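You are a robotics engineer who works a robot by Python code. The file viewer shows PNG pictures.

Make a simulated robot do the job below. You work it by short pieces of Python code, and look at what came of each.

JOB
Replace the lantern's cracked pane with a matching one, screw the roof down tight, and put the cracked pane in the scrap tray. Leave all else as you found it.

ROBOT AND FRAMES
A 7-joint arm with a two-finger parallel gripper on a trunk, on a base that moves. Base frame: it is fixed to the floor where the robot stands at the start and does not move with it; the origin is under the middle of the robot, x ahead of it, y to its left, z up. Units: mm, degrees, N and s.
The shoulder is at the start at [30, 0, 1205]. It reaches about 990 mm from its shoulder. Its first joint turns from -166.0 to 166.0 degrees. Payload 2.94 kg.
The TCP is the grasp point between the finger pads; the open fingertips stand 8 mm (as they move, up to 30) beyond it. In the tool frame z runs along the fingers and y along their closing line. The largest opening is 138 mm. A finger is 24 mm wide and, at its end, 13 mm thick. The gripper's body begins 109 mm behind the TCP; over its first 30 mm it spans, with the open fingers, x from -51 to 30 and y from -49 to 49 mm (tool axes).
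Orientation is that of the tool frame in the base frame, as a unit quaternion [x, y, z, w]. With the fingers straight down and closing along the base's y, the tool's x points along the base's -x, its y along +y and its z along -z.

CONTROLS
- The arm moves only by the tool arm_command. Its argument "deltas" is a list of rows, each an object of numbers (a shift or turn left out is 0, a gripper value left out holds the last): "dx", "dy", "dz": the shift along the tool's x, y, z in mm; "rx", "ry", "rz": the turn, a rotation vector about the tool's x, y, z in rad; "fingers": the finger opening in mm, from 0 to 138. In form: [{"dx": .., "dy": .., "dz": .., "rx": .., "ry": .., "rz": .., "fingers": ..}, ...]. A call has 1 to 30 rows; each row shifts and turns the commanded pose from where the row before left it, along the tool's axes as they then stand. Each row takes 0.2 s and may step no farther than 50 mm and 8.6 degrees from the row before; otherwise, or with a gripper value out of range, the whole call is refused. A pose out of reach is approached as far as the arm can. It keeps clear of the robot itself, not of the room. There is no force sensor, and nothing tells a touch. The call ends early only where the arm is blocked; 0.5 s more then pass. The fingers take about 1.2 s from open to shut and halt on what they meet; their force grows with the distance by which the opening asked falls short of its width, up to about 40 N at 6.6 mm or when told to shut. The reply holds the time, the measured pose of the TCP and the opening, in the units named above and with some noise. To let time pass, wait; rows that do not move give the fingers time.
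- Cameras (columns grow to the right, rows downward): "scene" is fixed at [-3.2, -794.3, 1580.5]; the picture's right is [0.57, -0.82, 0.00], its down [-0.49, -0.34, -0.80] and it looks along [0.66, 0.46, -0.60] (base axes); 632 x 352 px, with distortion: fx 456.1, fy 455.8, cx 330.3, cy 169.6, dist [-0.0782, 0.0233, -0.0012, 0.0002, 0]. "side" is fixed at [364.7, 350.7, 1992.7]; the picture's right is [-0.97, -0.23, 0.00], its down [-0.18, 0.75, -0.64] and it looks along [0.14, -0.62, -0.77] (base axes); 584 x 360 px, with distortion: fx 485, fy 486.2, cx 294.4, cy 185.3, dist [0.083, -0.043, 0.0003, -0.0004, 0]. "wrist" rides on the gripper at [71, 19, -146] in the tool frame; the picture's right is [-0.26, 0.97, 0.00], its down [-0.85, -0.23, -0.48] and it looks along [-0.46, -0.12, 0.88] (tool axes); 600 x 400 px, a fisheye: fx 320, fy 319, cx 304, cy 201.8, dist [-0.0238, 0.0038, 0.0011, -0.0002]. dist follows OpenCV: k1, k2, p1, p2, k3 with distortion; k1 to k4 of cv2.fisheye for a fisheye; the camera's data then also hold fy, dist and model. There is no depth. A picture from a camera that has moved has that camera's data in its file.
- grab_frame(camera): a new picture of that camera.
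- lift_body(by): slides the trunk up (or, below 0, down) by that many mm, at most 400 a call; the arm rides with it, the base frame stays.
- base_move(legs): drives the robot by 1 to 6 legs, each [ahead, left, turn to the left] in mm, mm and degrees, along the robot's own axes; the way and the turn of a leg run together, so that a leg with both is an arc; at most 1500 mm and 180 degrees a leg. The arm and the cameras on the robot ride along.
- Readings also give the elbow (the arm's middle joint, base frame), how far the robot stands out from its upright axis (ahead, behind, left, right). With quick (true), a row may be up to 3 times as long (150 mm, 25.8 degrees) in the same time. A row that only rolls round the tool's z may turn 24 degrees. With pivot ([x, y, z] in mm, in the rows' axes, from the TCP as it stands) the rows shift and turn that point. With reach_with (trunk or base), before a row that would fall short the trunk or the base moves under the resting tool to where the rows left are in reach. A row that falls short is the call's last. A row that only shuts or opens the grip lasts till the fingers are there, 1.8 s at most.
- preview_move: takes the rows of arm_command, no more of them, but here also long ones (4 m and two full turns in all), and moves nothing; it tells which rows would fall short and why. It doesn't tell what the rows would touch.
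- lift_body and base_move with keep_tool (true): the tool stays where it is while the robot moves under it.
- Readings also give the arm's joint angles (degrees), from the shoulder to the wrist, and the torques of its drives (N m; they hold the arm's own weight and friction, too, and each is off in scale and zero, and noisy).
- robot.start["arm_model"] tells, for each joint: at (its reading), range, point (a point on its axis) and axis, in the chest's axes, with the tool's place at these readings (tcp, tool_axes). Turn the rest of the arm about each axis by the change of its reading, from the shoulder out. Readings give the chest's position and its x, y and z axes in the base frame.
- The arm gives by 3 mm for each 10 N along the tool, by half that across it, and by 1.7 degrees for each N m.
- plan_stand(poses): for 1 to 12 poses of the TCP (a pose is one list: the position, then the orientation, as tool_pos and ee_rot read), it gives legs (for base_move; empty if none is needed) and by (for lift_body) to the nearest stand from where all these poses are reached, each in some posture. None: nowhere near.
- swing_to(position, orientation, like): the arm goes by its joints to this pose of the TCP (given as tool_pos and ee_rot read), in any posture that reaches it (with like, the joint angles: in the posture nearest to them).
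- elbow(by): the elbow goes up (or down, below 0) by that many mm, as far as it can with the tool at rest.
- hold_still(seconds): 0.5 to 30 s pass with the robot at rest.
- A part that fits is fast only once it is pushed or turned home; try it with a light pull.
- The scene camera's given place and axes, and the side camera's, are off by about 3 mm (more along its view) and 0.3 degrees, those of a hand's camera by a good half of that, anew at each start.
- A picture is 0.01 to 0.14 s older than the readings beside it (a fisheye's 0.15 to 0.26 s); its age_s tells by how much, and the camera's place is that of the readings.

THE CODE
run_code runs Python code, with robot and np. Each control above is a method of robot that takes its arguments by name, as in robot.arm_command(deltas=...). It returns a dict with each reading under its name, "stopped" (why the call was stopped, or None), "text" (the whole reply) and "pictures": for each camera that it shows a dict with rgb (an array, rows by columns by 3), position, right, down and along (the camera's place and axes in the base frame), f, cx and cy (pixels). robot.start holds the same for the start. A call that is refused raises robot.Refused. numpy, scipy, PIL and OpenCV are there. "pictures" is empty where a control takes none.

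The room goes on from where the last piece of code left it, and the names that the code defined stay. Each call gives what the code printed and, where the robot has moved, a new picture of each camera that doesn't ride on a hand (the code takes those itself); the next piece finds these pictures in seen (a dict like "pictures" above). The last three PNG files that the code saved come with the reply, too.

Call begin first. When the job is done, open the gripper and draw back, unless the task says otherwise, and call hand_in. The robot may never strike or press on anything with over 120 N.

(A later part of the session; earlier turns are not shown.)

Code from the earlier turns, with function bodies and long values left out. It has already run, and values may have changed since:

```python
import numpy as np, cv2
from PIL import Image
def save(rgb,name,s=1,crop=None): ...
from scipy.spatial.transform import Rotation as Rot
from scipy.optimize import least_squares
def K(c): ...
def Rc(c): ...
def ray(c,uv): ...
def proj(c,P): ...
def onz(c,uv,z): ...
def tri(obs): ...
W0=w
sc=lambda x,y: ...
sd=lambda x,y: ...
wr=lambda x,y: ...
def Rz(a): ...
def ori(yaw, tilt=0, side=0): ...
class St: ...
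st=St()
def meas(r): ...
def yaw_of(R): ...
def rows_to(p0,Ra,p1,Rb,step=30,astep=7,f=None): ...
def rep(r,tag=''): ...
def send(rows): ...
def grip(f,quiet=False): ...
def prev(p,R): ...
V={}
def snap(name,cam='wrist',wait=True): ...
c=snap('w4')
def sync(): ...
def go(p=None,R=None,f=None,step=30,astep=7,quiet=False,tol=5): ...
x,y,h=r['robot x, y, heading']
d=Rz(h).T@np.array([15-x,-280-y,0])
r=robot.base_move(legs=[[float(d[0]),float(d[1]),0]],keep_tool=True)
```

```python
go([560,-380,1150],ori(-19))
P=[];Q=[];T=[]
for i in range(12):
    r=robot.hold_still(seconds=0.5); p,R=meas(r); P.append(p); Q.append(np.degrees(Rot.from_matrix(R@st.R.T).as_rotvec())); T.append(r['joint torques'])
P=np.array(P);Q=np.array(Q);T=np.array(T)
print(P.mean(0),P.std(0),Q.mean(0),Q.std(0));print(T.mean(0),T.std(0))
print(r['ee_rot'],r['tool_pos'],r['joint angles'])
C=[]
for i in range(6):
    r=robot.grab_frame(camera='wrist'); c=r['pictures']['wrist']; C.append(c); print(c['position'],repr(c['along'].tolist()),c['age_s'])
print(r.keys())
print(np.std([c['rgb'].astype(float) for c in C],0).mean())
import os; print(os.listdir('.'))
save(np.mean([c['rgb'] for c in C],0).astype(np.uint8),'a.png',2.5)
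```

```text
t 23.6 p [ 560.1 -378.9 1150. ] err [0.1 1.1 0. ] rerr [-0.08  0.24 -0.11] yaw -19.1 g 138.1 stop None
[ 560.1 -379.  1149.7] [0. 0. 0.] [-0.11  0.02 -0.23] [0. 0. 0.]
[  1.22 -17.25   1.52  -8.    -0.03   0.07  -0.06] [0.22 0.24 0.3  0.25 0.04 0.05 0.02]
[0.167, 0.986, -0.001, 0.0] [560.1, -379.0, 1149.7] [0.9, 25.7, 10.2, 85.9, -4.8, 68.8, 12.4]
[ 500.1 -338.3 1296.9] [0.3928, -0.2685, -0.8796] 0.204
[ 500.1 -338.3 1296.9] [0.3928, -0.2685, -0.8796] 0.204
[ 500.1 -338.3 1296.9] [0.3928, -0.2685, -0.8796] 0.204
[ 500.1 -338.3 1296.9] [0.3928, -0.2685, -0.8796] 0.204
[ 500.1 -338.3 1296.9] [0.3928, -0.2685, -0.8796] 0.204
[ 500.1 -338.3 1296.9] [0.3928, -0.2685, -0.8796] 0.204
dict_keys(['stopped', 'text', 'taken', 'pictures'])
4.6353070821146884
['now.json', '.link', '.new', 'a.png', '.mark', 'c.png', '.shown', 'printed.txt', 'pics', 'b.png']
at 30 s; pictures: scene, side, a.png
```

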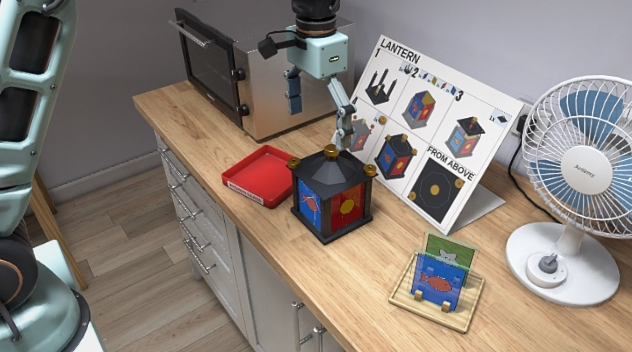

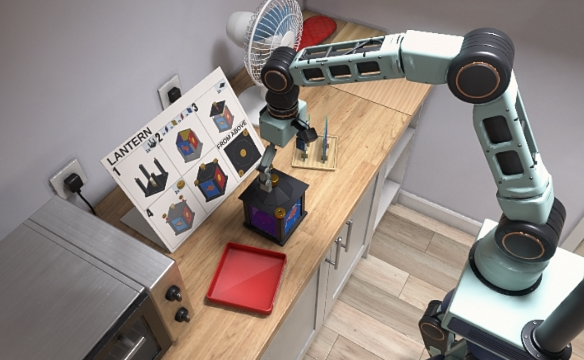

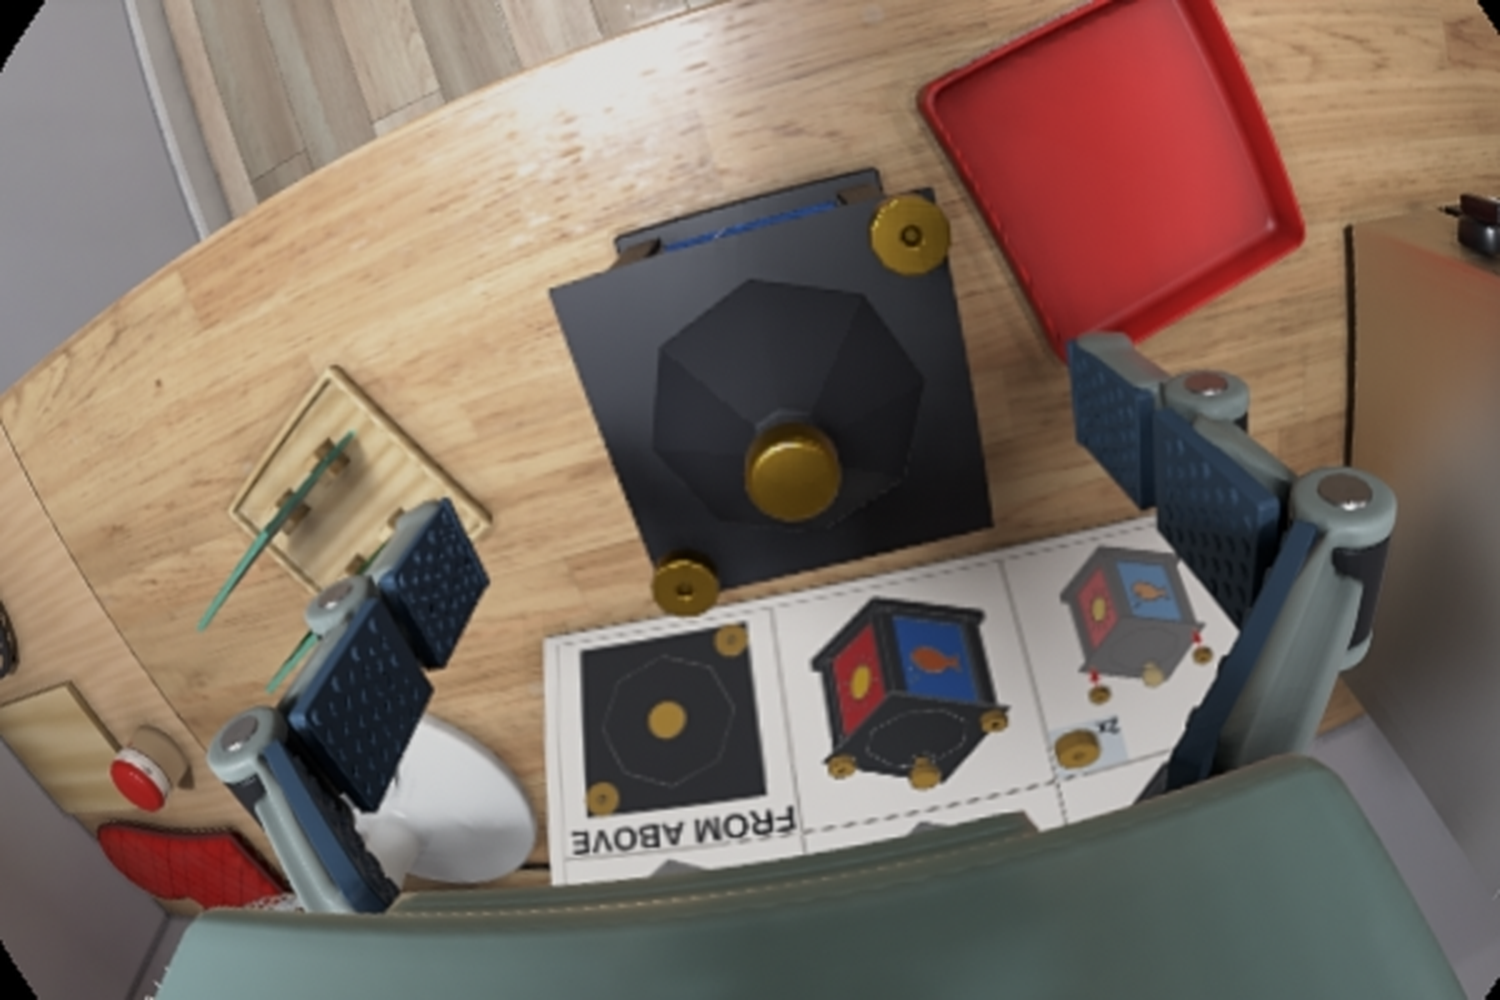

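```python
def snap(name,cam='wrist',n=4):
    r0=robot.hold_still(seconds=0.5)
    C=[robot.grab_frame(camera=cam)['pictures'][cam] for i in range(n)]
    c=dict(C[-1]); c['rgb']=np.mean([k['rgb'] for k in C],0).round().astype(np.uint8)
    c['cmd_p']=st.p.copy(); c['cmd_R']=st.R.copy()
    c['tp'],c['tR']=meas(r0); c['g']=r0['grip_width']; c['j']=r0['joint angles']
    V[name]=c; return c
snap('c0')
LC=np.array([588,-386.])
names=[]
for y in [-19,-64,-109,-154]:
    go([*LC,1125],ori(y)); snap('cy%d'%y); names.append('cy%d'%y)
go([*LC,1125],ori(-64))
for y in [26,71,116,155]:
    go([*LC,1125],ori(y)); snap('cy%d'%y); names.append('cy%d'%y)
print(st.last['text'])
go([*LC,1125],ori(71)); go([*LC,1125],ori(-19))
def mosaic(ims,nc):
    while len(ims)%nc: ims.append(np.zeros_like(ims[0]))
    return np.vstack([np.hstack(ims[i:i+nc]) for i in range(0,len(ims),nc)])
save(mosaic([V[n]['rgb'] for n in names[:4]],2),'a.png',1.3)
save(mosaic([V[n]['rgb'] for n in names[4:]],2),'b.png',1.3)
```

```text
t 31.0 p [ 590.1 -385.  1125.9] err [2.1 1.  0.9] rerr [-0.09  0.13 -0.23] yaw -19.2 g 138.1 stop None
 t 33.2 p [ 588.3 -384.8 1126. ] err [0.3 1.2 1. ] rerr [ 0.    0.   -0.17] yaw -64.2 g 138.1 stop None
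 t 35.5 p [ 587.9 -384.9 1124.9] err [-0.1  1.1 -0.1] rerr [ 0.09  0.07 -0.38] yaw -109.4 g 138.1 stop None
 t 37.8 p [ 587.5 -384.9 1125. ] err [-0.5  1.1  0. ] rerr [ 0.05 -0.22 -0.23] yaw -154.2 g 138.1 stop None
 t 41.3 p [ 587.7 -385.1 1125.3] err [-0.3  0.9  0.3] rerr [ 0.04 -0.16  0.15] yaw -63.9 g 138.1 stop None
 t 44.3 p [ 587.4 -385.  1125.4] err [-0.6  1.   0.4] rerr [ 0.14 -0.09  0.02] yaw 26.0 g 138.1 stop None
 t 46.6 p [ 587.5 -384.9 1126.1] err [-0.5  1.1  1.1] rerr [0.25 0.04 0.04] yaw 71.0 g 138.1 stop None
 t 48.8 p [ 589.5 -385.  1126.3] err [1.5 1.  1.3] rerr [ 0.12  0.19 -0.01] yaw 116.0 g 138.1 stop None
 t 50.9 p [ 587.5 -383.9 1125.4] err [-0.5  2.1  0.4] rerr [ 0.02  0.11 -0.07] yaw 154.9 g 138.1 stop None
t: 50.9
tool_pos: [587.5, -383.9, 1125.4]
ee_rot: [0.976, -0.217, -0.001, 0.0]
grip_width: 138.1
joint angles: [22.7, 38.3, 45.9, 80.9, -27.8, 72.5, -146.4]
joint torques: [1.06, -17.03, 4.6, -7.67, -0.09, -0.04, -0.06]
elbow: [245.4, -421.1, 1471.5]
joints allow a turn about the tool's z of: [360.0, -40.0]
trunk travel left (down, up): [-427.0, 27.0]
robot x, y, heading: [18.7, -276.9, -16.7]
stands out: [672.0, 283.0, 283.0, 283.0]
chest position: [15.5, -277.0, 1207.0]
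chest axes: [[0.9575, -0.2885, 0.0001], [0.2885, 0.9575, 0.0001], [-0.0002, 0.0, 1.0]]
 t 54.2 p [ 587.9 -384.2 1125.5] err [-0.1  1.8  0.5] rerr [ 0.13 -0.19 -0.38] yaw 70.6 g 138.1 stop None
 t 57.1 p [ 587.8 -383.9 1125.6] err [-0.2  2.1  0.6] rerr [-0.06 -0.34 -0.34] yaw -19.3 g 138.1 stop None
at 57 s; pictures: scene, side, a.png, b.png
```

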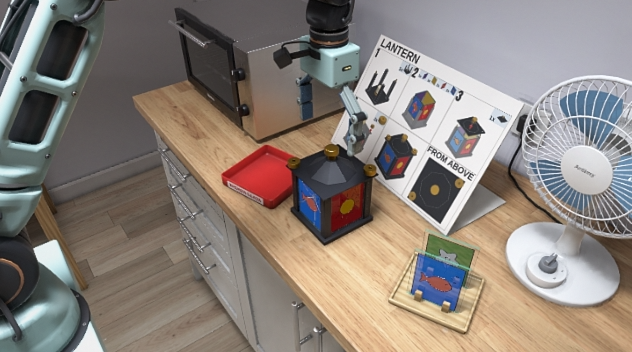

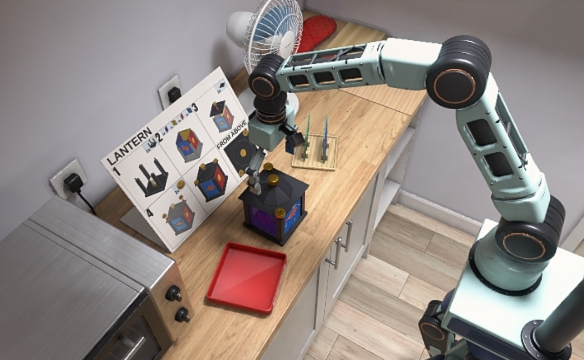

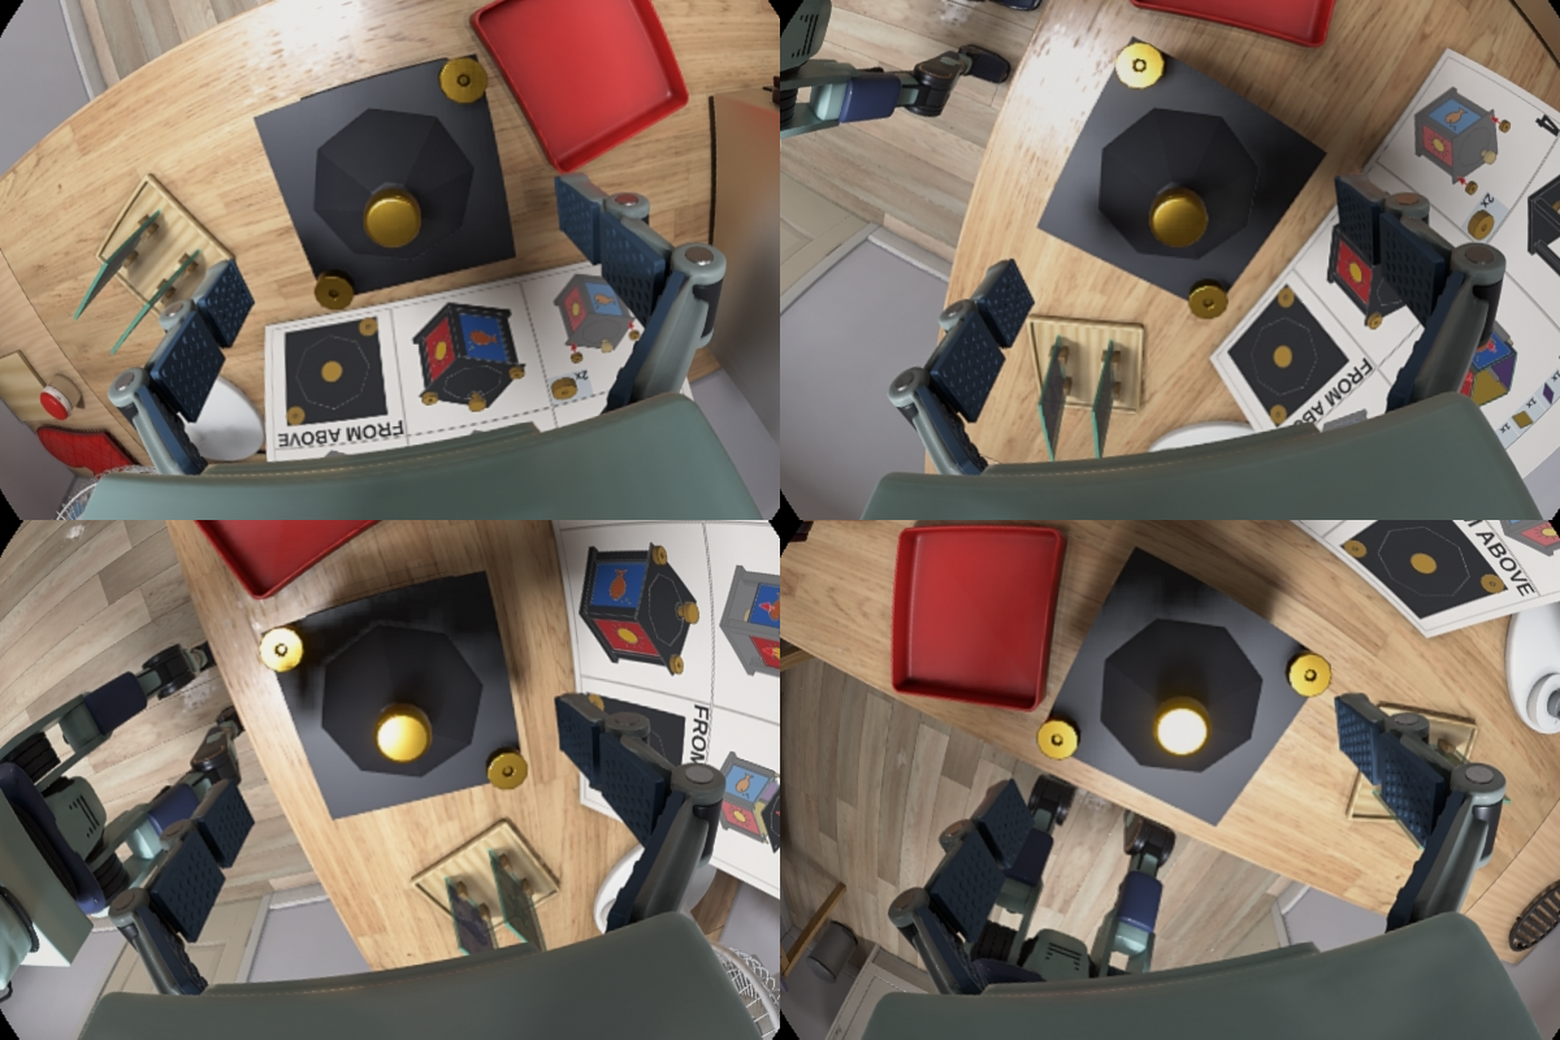

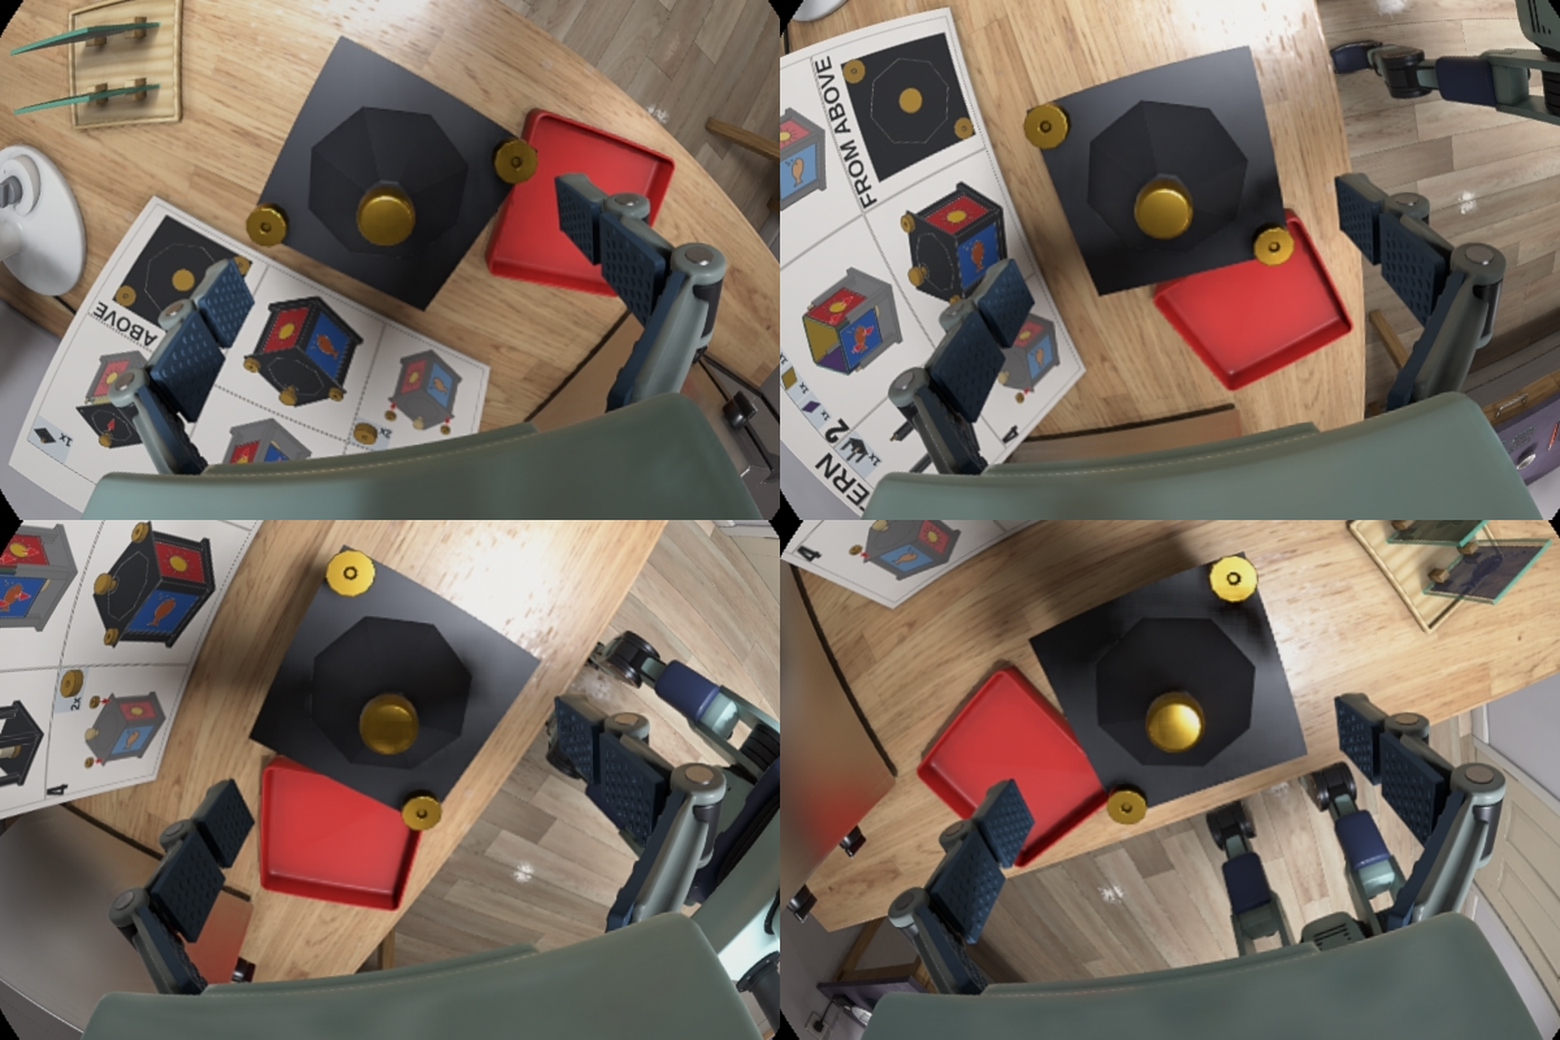

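```python
from scipy.ndimage import map_coordinates, gaussian_filter
# nominal hand-eye from data
HE=[]
for n in names+['c0']:
    c=V[n]; HE.append((c['tR'].T@(c['position']-c['tp']), c['tR'].T@Rc(c).T))
he_p0=np.mean([h[0] for h in HE],0); he_R0=Rot.from_matrix([h[1] for h in HE]).mean().as_matrix()
print(he_p0,np.std([h[0] for h in HE],0)); print(he_R0.T)
def toolpose(c):  # precise measured tool pose from the camera data
    R=Rc(c).T@he_R0.T; return np.array(c['position'])-R@he_p0,R
he=np.zeros(6)
def cam(c,he_=None,dv=None,src='meas'):
    h=he if he_ is None else he_
    p,R=toolpose(c) if src=='meas' else (c['cmd_p'],c['cmd_R'])
    if dv is not None:
        p=p+dv[:3]; R=Rot.from_rotvec(np.radians(dv[3:])).as_matrix()@R
    M=R@he_R0@Rot.from_rotvec(np.radians(h[3:])).as_matrix()
    o=dict(c); o['position']=p+R@(he_p0+h[:3]); o['right'],o['down'],o['along']=M.T
    return o
def overlay(c,curves,s=3,crop=None,pts=None,col=(0,255,0),gam=1.0):
    im=c['rgb']
    if gam!=1: im=(255*(im/255.)**gam).astype(np.uint8)
    if crop is None: crop=(0,0,im.shape[1],im.shape[0])
    x0,y0,x1,y1=[int(v) for v in crop]
    im=np.array(Image.fromarray(im).crop((x0,y0,x1,y1)).resize((int((x1-x0)*s),int((y1-y0)*s)),Image.BICUBIC))
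    for cu in curves:
        uv=(proj(c,cu)-[x0,y0]+0.5)*s-0.5
        if len(uv)==1: cv2.drawMarker(im,tuple(int(round(v)) for v in uv[0]),col,cv2.MARKER_CROSS,12,1)
        else: cv2.polylines(im,[(uv*16).round().astype(np.int32)],False,col,1,cv2.LINE_AA,4)
    if pts is not None:
        for q in (np.array(pts)-[x0,y0]+0.5)*s-0.5: cv2.circle(im,tuple(int(round(v)) for v in q),1,(255,0,255),-1)
    return im
def line(a,b,n=20,t0=0,t1=1): 
    a=np.array(a,float);b=np.array(b,float); return a+np.linspace(t0,t1,n)[:,None]*(b-a)
def circ(cn,r,n=36):
    t=np.linspace(0,2*np.pi,n+1); return np.array(cn,float)+r*np.c_[np.cos(t),np.sin(t),0*t]
def edges(c,curve,w=4,sign=0,chan=None,minc=8):
    im=c['rgb'].astype(float)
    uv=proj(c,curve); t=np.gradient(uv,axis=0); t/=np.linalg.norm(t,axis=1)[:,None]; nrm=np.c_[t[:,1],-t[:,0]]
    ss=np.arange(-w-1,w+1.01,0.25); out=[]
    for i,(q,nn,tt) in enumerate(zip(uv,nrm,t)):
        if not(3<q[0]<im.shape[1]-4 and 3<q[1]<im.shape[0]-4): continue
        pr=0
        for o in (-1,0,1):
            pp=q+ss[:,None]*nn+o*tt*0.7
            pr=pr+np.stack([map_coordinates(im[...,k],[pp[:,1],pp[:,0]],order=1) for k in range(3)],1)/3
        g=(pr[8:]-pr[:-8])/2
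        if chan is not None: g=g@np.array(chan,float); g=np.abs(g) if sign==0 else g*sign
        else: g=np.linalg.norm(g,axis=1)/1.7
        k=np.argmax(g)
        if g[k]<minc or k==0 or k==len(g)-1: continue
        lo=max(0,k-4);hi=min(len(g),k+5); ww=np.clip(g[lo:hi]-0.6*g[k],0,None)
        s=(ss[4:-4][lo:hi]*ww).sum()/ww.sum()
        out.append((i,q+s*nn,nn))
    return out
def roof_curves(m):
    x,y,yaw,h,z,ax,ay,az,bx,by,bz,r=m
    cs=[np.array([x,y,z])+Rz(yaw)@np.array([a*h,b*h,0]) for a,b in [(-1,-1),(1,-1),(1,1),(-1,1)]]
    # corners: FR, BR(nut B), BL, FL(nut A)
    cu=[line(cs[0],cs[1],16,0.03,0.72),line(cs[1],cs[2],16,0.28,0.97),line(cs[2],cs[3],16,0.03,0.72),line(cs[3],cs[0],16,0.28,0.97)]
    return cu+[circ([ax,ay,az],r,24),circ([bx,by,bz],r,24)]
m=np.array([588,-386,-19,63,1039,555.7,-318.7,1051,621,-455,1051,13.])
ims=[overlay(cam(V[n]),roof_curves(m),2,(160,0,460,260)) for n in names]
Image.fromarray(mosaic(ims,3)).save('a.png')
```

```text
[  70.64   19.33 -145.52] [1.   1.28 0.81]
[[-0.26  0.97 -0.  ]
 [-0.85 -0.23 -0.48]
 [-0.46 -0.12  0.88]]
at 57 s; pictures: a.png
```

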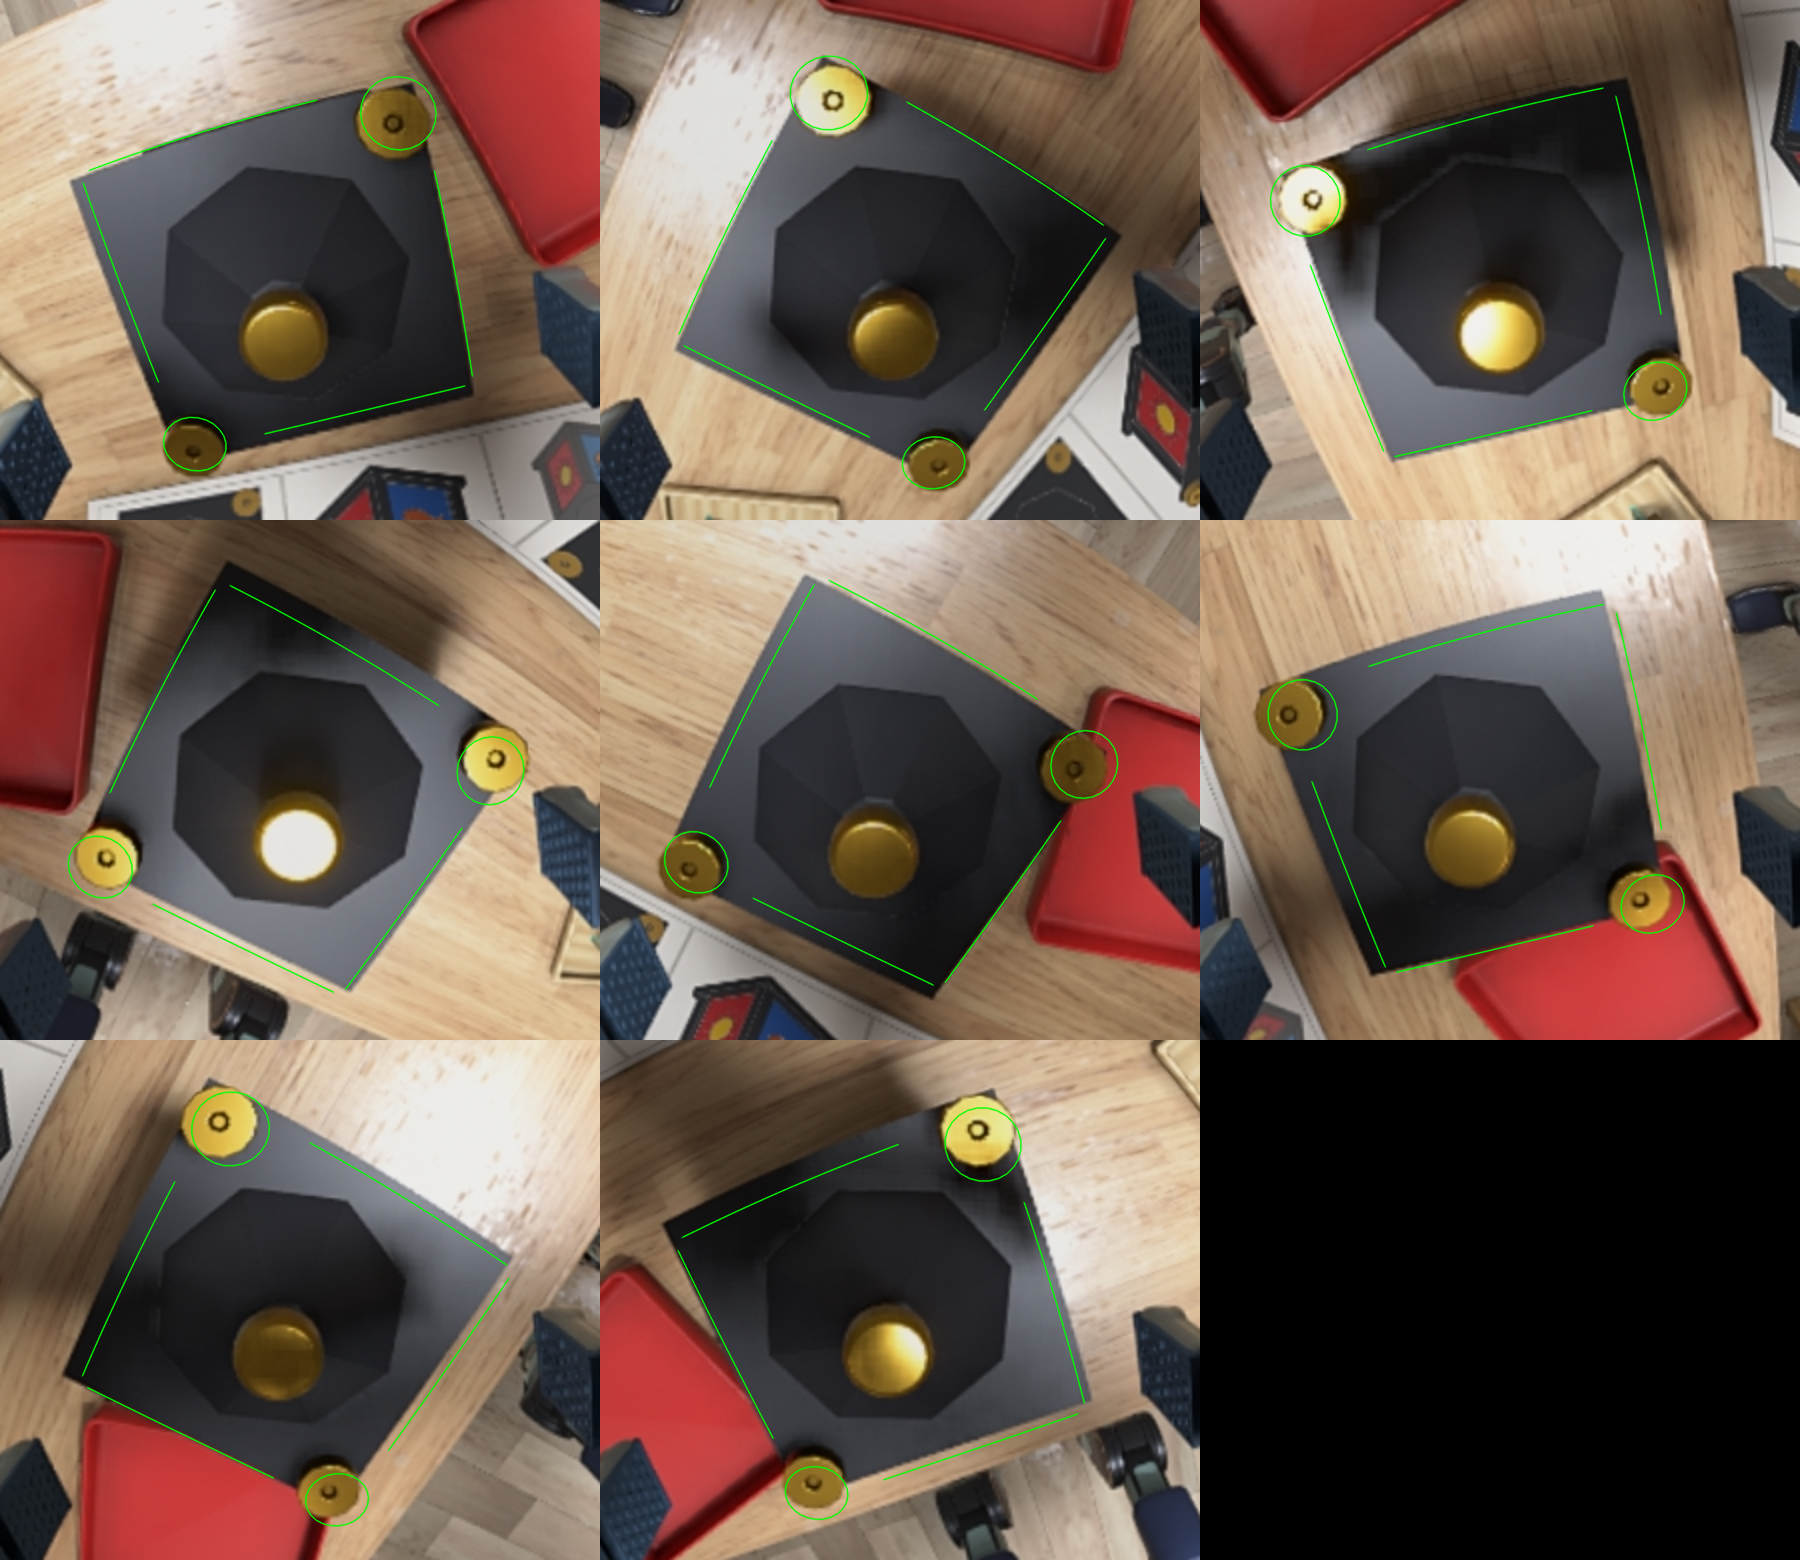

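```python
hp={'cy-19':((393,123),(193,451)),'cy-64':((233,100),(339,465)),'cy-109':((112,200),(461,386)),'cy-154':((106,339),(496,239)),'cy26':((474,249),(89,349)),'cy71':((441,380),(89,195)),'cy116':((329,452),(219,82)),'cy155':((213,443),(378,90))}
hp={k:[((x+0.5)/2-0.5+160,(y+0.5)/2-0.5) for x,y in v] for k,v in hp.items()}
hp['c0']=[((910.5)/2.5-0.5,235.5/2.5-0.5),(685.5/2.5-0.5,590/2.5-0.5)]
nm=names+['c0']
# background matches
def toolmask():
    mk=np.ones((400,600),np.uint8)*255
    for poly in [[(1055,325),(1140,322),(1260,370),(1405,470),(1400,660),(1340,750),(1500,900),(1500,1000),(130,1000),(190,900),(290,890),(195,760),(230,690),(300,570),(440,485),(500,580),(390,820),(420,880),(1150,780),(1230,640),(1065,450)]]:
        cv2.fillPoly(mk,[(np.array(poly)/2.5).astype(np.int32)],0)
    return mk
sift=cv2.SIFT_create(contrastThreshold=0.015)
F={}
for n in nm:
    g=cv2.cvtColor(V[n]['rgb'],cv2.COLOR_RGB2GRAY)
    kp,de=sift.detectAndCompute(g,toolmask()); F[n]=(np.array([k.pt for k in kp])-0.25,de)
def rays(c,uv):
    n=cv2.fisheye.undistortPoints(np.array(uv,float).reshape(-1,1,2),K(c),np.array(c['dist'],float))[:,0]
    d=np.c_[n,np.ones(len(n))]; return d/np.linalg.norm(d,axis=1)[:,None]
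M=[]
bf=cv2.BFMatcher()
for i,a in enumerate(nm):
    for j in range(i+1,len(nm)):
        b=nm[j]; mm=[x for x,y in bf.knnMatch(F[a][1],F[b][1],k=2) if x.distance<0.7*y.distance]
        if len(mm)<5: continue
        ua=F[a][0][[x.queryIdx for x in mm]];ub=F[b][0][[x.trainIdx for x in mm]]
        ca,cb=cam(V[a],src='cmd'),cam(V[b],src='cmd'); da,db=rays(ca,ua),rays(cb,ub)
        t=cb['position']-ca['position'];t/=np.linalg.norm(t)
        nn=np.cross(t,da@Rc(ca)); e=np.sum(nn*(db@Rc(cb)),1)/np.linalg.norm(nn,axis=1)*320
        ok=np.abs(e)<6
        if ok.sum()>=4: M.append((i,j,da[ok],db[ok]))
print([(i,j,len(a)) for i,j,a,b in M])
def fit(m,he0,dvs,w):
    E=[]
    for i,n in enumerate(nm):
        c=cam(V[n],he0,dvs[i],'cmd')
        E.append([edges(c,cu,w) for cu in roof_curves(m)[:4]])
    def res(x):
        mm=np.r_[x[:11],13];h=x[11:17];dv=x[17:].reshape(-1,6); out=[];cs=[]
        cus=roof_curves(mm)
        for i,n in enumerate(nm):
            c=cam(V[n],h,dv[i],'cmd'); cs.append(c)
            for cu,e in zip(cus,E[i]):
                if not e: continue
                uv=proj(c,cu[[k[0] for k in e]]); out+=list(np.sum((uv-[k[1] for k in e])*[k[2] for k in e],1)/0.6)
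            out+=list((proj(c,[mm[5:8],mm[8:11]])-hp[n]).ravel()/0.4)
        for i,j,da,db in M:
            ca,cb=cs[i],cs[j]; t=cb['position']-ca['position'];t/=np.linalg.norm(t)
            nn=np.cross(t,da@Rc(ca)); out+=list(np.sum(nn*(db@Rc(cb)),1)/np.linalg.norm(nn,axis=1)*320/0.5)
        out=np.array(out); out=np.sign(out)*np.sqrt(2*np.log1p(out**2/2))
        return np.r_[out,h[:3]/2,h[3:]/0.25,(dv[:,:3]/0.7).ravel(),(dv[:,3:]/0.2).ravel()]
    s=least_squares(res,np.r_[m[:11],he0,dvs.ravel()],max_nfev=40)
    print('cost',s.cost,len(s.fun))
    return np.r_[s.x[:11],13],s.x[11:17],s.x[17:].reshape(-1,6)
m=np.array([590,-387.5,-19,64.5,1039,557,-320,1051,623,-456,1051,13.]); dvs=np.zeros((len(nm),6)); h=np.zeros(6)
for w_ in (7,3): m,h,dvs=fit(m,h,dvs,w_); print(m,h)
for i,n in enumerate(nm):
    c=V[n]; p,R=toolpose(c)
    print(n,dvs[i],'| read',c['tp']-c['cmd_p'],np.degrees(Rot.from_matrix(c['tR']@c['cmd_R'].T).as_rotvec()),'| cam',p-c['cmd_p'],np.degrees(Rot.from_matrix(R@c['cmd_R'].T).as_rotvec()))
ims=[overlay(cam(V[n],h,dvs[i],'cmd'),roof_curves(m),2,(160,0,460,260)) for i,n in enumerate(nm)]
Image.fromarray(mosaic(ims,3)).save('a.png')
```

```text
[(0, 1, 113), (0, 2, 80), (0, 3, 88), (0, 4, 147), (0, 5, 70), (0, 6, 35), (0, 7, 84), (0, 8, 492), (1, 2, 164), (1, 3, 99), (1, 4, 99), (1, 5, 48), (1, 6, 48), (1, 7, 41), (1, 8, 107), (2, 3, 148), (2, 4, 64), (2, 5, 45), (2, 6, 34), (2, 7, 62), (2, 8, 79), (3, 4, 83), (3, 5, 82), (3, 6, 85), (3, 7, 118), (3, 8, 89), (4, 5, 146), (4, 6, 65), (4, 7, 81), (4, 8, 142), (5, 6, 131), (5, 7, 92), (5, 8, 86), (6, 7, 103), (6, 8, 60), (7, 8, 74)]
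cost 1326.3482664680573 4228
[ 590.96 -389.11  -18.9    66.24 1035.13  557.44 -321.03 1048.49  624.25 -457.17 1048.06   13.  ] [ 0.31  0.21 -0.   -0.1   0.19  0.11]
cost 1320.749465983249 4228
[ 590.94 -389.1   -18.9    66.28 1034.98  557.4  -320.99 1048.36  624.25 -457.22 1047.9    13.  ] [ 0.35  0.23 -0.   -0.1   0.19  0.11]
cy-19 [ 0.67 -0.3   0.18 -0.11  0.07  0.01] | read [0.6 1.2 0.9] [-0.11  0.02 -0.23] | cam [ 1.21 -0.71  0.81] [-0.08 -0.07 -0.22]
cy-64 [ 0.13 -0.06  0.04 -0.04  0.02  0.01] | read [0.4 1.3 0.9] [ 0.1  -0.06 -0.11] | cam [ 0.69 -0.3   0.51] [-0.01 -0.09 -0.02]
cy-109 [-0.02  0.03 -0.7   0.1  -0.04  0.06] | read [-0.1  1.1 -0.2] [ 0.07 -0.09 -0.12] | cam [ 0.54  0.64 -0.29] [ 0.11 -0.08 -0.08]
cy-154 [-0.08  0.27 -0.11  0.11 -0.17  0.06] | read [-0.4  1.   0.1] [ 0.05 -0.22 -0.12] | cam [ 1.08 -0.11 -0.01] [ 0.06 -0.22 -0.01]
cy26 [-0.5   0.16  0.38  0.13 -0.04 -0.06] | read [-0.6  0.7  1.6] [ 0.16 -0.2  -0.12] | cam [0.33 0.26 1.75] [ 0.24 -0.17 -0.19]
cy71 [-0.49  0.08  0.61  0.15  0.07 -0.07] | read [-0.6  0.9  1.7] [ 0.16 -0.03 -0.12] | cam [ 0.41 -0.28  1.08] [ 0.18 -0.01 -0.19]
cy116 [ 0.24 -0.31  0.07  0.08  0.19 -0.03] | read [1.5 1.2 1.6] [ 0.18  0.29 -0.17] | cam [0.69 0.13 0.24] [ 0.11  0.09 -0.32]
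cy155 [ 0.1   0.28 -0.19 -0.04  0.11  0.02] | read [-0.1  2.   0.1] [ 0.02  0.11 -0.18] | cam [ 1.2  -0.01  0.9 ] [ 0.05  0.09 -0.2 ]
c0 [-0.05 -0.15 -0.27 -0.12  0.07 -0.01] | read [ 0.1  1.  -0.3] [-0.11  0.02 -0.23] | cam [0.49 0.16 1.41] [-0.03 -0.01 -0.17]
at 57 s; pictures: a.png
```

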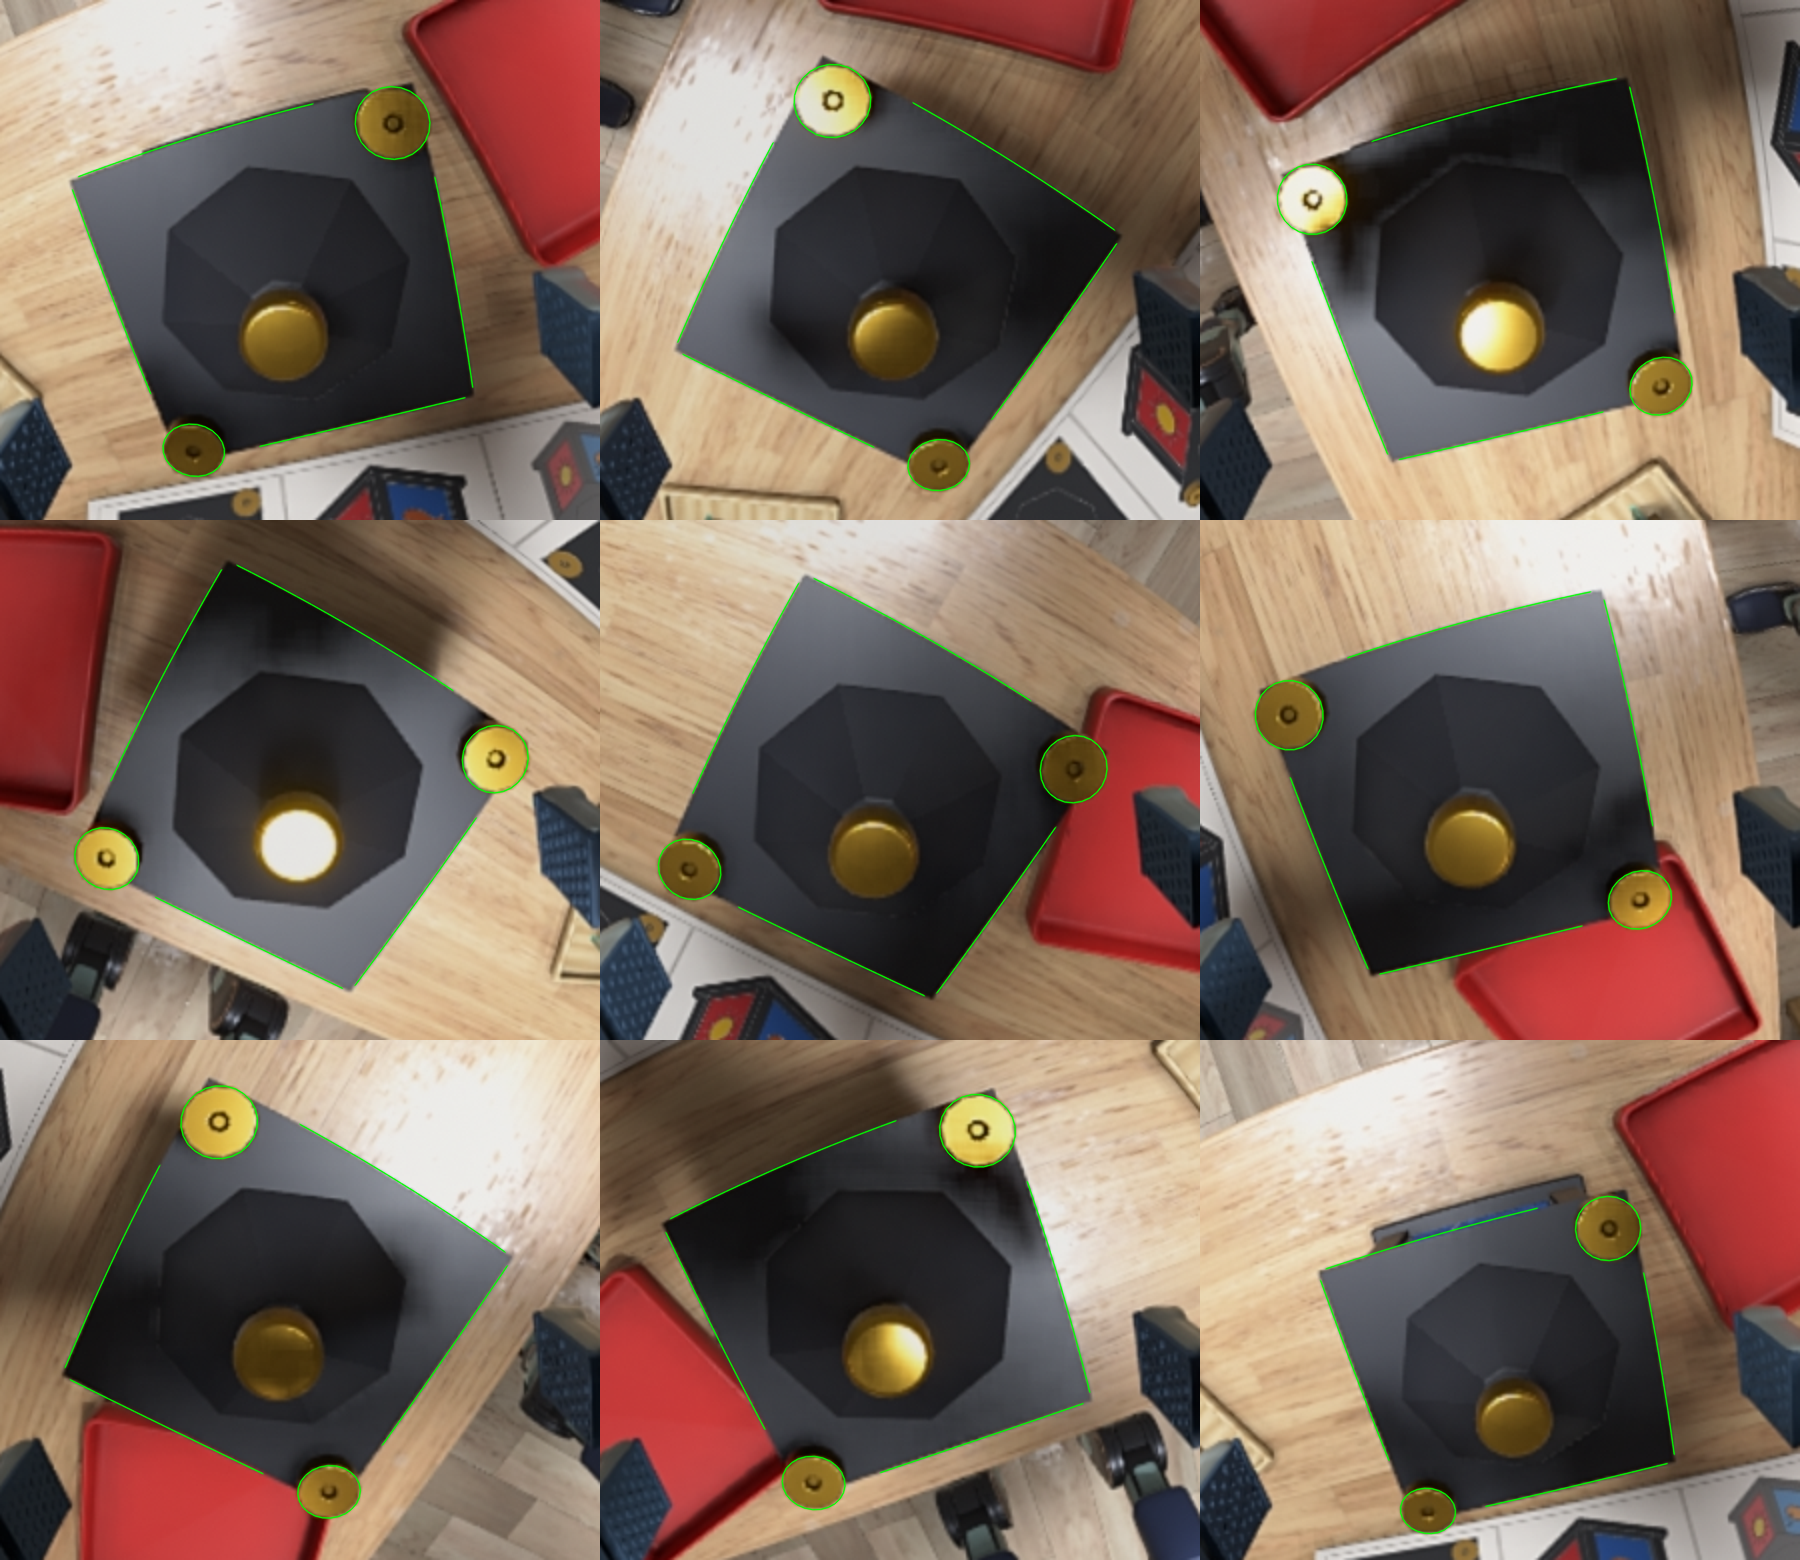

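```python
he=h.copy()
extra=[]
for n,p,R in [('e1',[470,-350,1100],ori(-19,-25)),('e2',[560,-320,1220],ori(-19,10)),('e3',[560,-500,1130],ori(71,-25)),('e4',[620,-280,1140],ori(-109,-25))]:
    go([st.p[0],st.p[1],1170]); go([p[0],p[1],1170],R); go(p); snap(n); extra.append(n)
go([st.p[0],st.p[1],1180])
go([500,-350,1180],ori(-19))
for f in [138,60,40,26,10,0]:
    grip(f); snap('f%d'%f)
save(mosaic([V[n]['rgb'] for n in extra],2),'a.png',1.5)
save(mosaic([V['f%d'%f]['rgb'] for f in [60,40,26,0]],2),'b.png',1.5)
```

```text
t 58.0 p [ 586.3 -384.7 1170.2] err [-1.7  1.3  0.2] rerr [ 0.08 -0.25 -0.  ] yaw -19.0 g 138.1 stop None
 t 59.4 p [ 469.4 -347.9 1170. ] err [-0.6  2.1  0. ] rerr [ 0.14 -0.45 -0.06] yaw -19.1 g 138.1 stop None
 t 60.4 p [ 470.6 -347.9 1099.9] err [ 0.6  2.1 -0.1] rerr [ 0.22 -0.12 -0.18] yaw -19.2 g 138.1 stop None
 t 61.9 p [ 468.7 -349.9 1171. ] err [-1.3  0.1  1. ] rerr [ 0.24  0.01 -0.16] yaw -19.2 g 138.1 stop None
 t 63.4 p [ 559.5 -321.7 1170. ] err [-0.5 -1.7  0. ] rerr [ 0.18  0.1  -0.31] yaw -19.3 g 138.1 stop None
 t 64.2 p [ 560.6 -320.  1219.5] err [ 0.6  0.  -0.5] rerr [ 0.37 -0.17 -0.23] yaw -19.2 g 138.1 stop None
 t 65.5 p [ 559.8 -321.  1168.5] err [-0.2 -1.  -1.5] rerr [ 0.17 -0.02 -0.2 ] yaw -19.2 g 138.1 stop None
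 t 68.8 p [ 559.9 -498.2 1169.8] err [-0.1  1.8 -0.2] rerr [0.34 0.11 0.21] yaw 71.2 g 138.1 stop None
 t 69.6 p [ 560.6 -499.7 1130.5] err [0.6 0.3 0.5] rerr [0.43 0.03 0.1 ] yaw 71.1 g 138.1 stop None
 t 70.9 p [ 560.2 -500.4 1170.4] err [ 0.2 -0.4  0.4] rerr [ 0.19  0.03 -0.08] yaw 70.9 g 138.1 stop None
 t 76.6 p [ 619.7 -280.3 1170.4] err [-0.3 -0.3  0.4] rerr [ 0.23 -0.04 -0.18] yaw -109.2 g 138.1 stop None
 t 77.3 p [ 619.6 -278.8 1139.2] err [-0.4  1.2 -0.8] rerr [-0.01 -0.04  0.  ] yaw -109.0 g 138.1 stop None
 t 78.5 p [ 620.  -279.9 1180.8] err [0.  0.1 0.8] rerr [ 0.21 -0.16  0.01] yaw -109.0 g 138.1 stop None
 t 81.7 p [ 501.1 -349.8 1180.9] err [1.1 0.2 0.9] rerr [-0.06 -0.34  0.13] yaw -18.9 g 138.1 stop None
grip t 81.9 p [ 500.9 -349.9 1181.1] err [0.9 0.1 1.1] rerr [-0.06 -0.34  0.11] yaw -18.9 g 138.1 stop None
grip t 83.5 p [ 500.9 -349.9 1181. ] err [0.9 0.1 1. ] rerr [-0.06 -0.34 -0.  ] yaw -19.0 g 60.0 stop None
grip t 84.6 p [ 500.9 -349.9 1181. ] err [0.9 0.1 1. ] rerr [-0.06 -0.34 -0.  ] yaw -19.0 g 40.0 stop None
grip t 85.7 p [ 500.9 -349.9 1181. ] err [0.9 0.1 1. ] rerr [-0.06 -0.34 -0.  ] yaw -19.0 g 25.7 stop None
grip t 86.8 p [ 500.9 -349.9 1181. ] err [0.9 0.1 1. ] rerr [-0.06 -0.34 -0.  ] yaw -19.0 g 10.2 stop None
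grip t 87.9 p [ 500.9 -349.9 1181. ] err [0.9 0.1 1. ] rerr [-0.06 -0.34 -0.  ] yaw -19.0 g 0.1 stop None
at 88 s; pictures: scene, side, a.png, b.png
```

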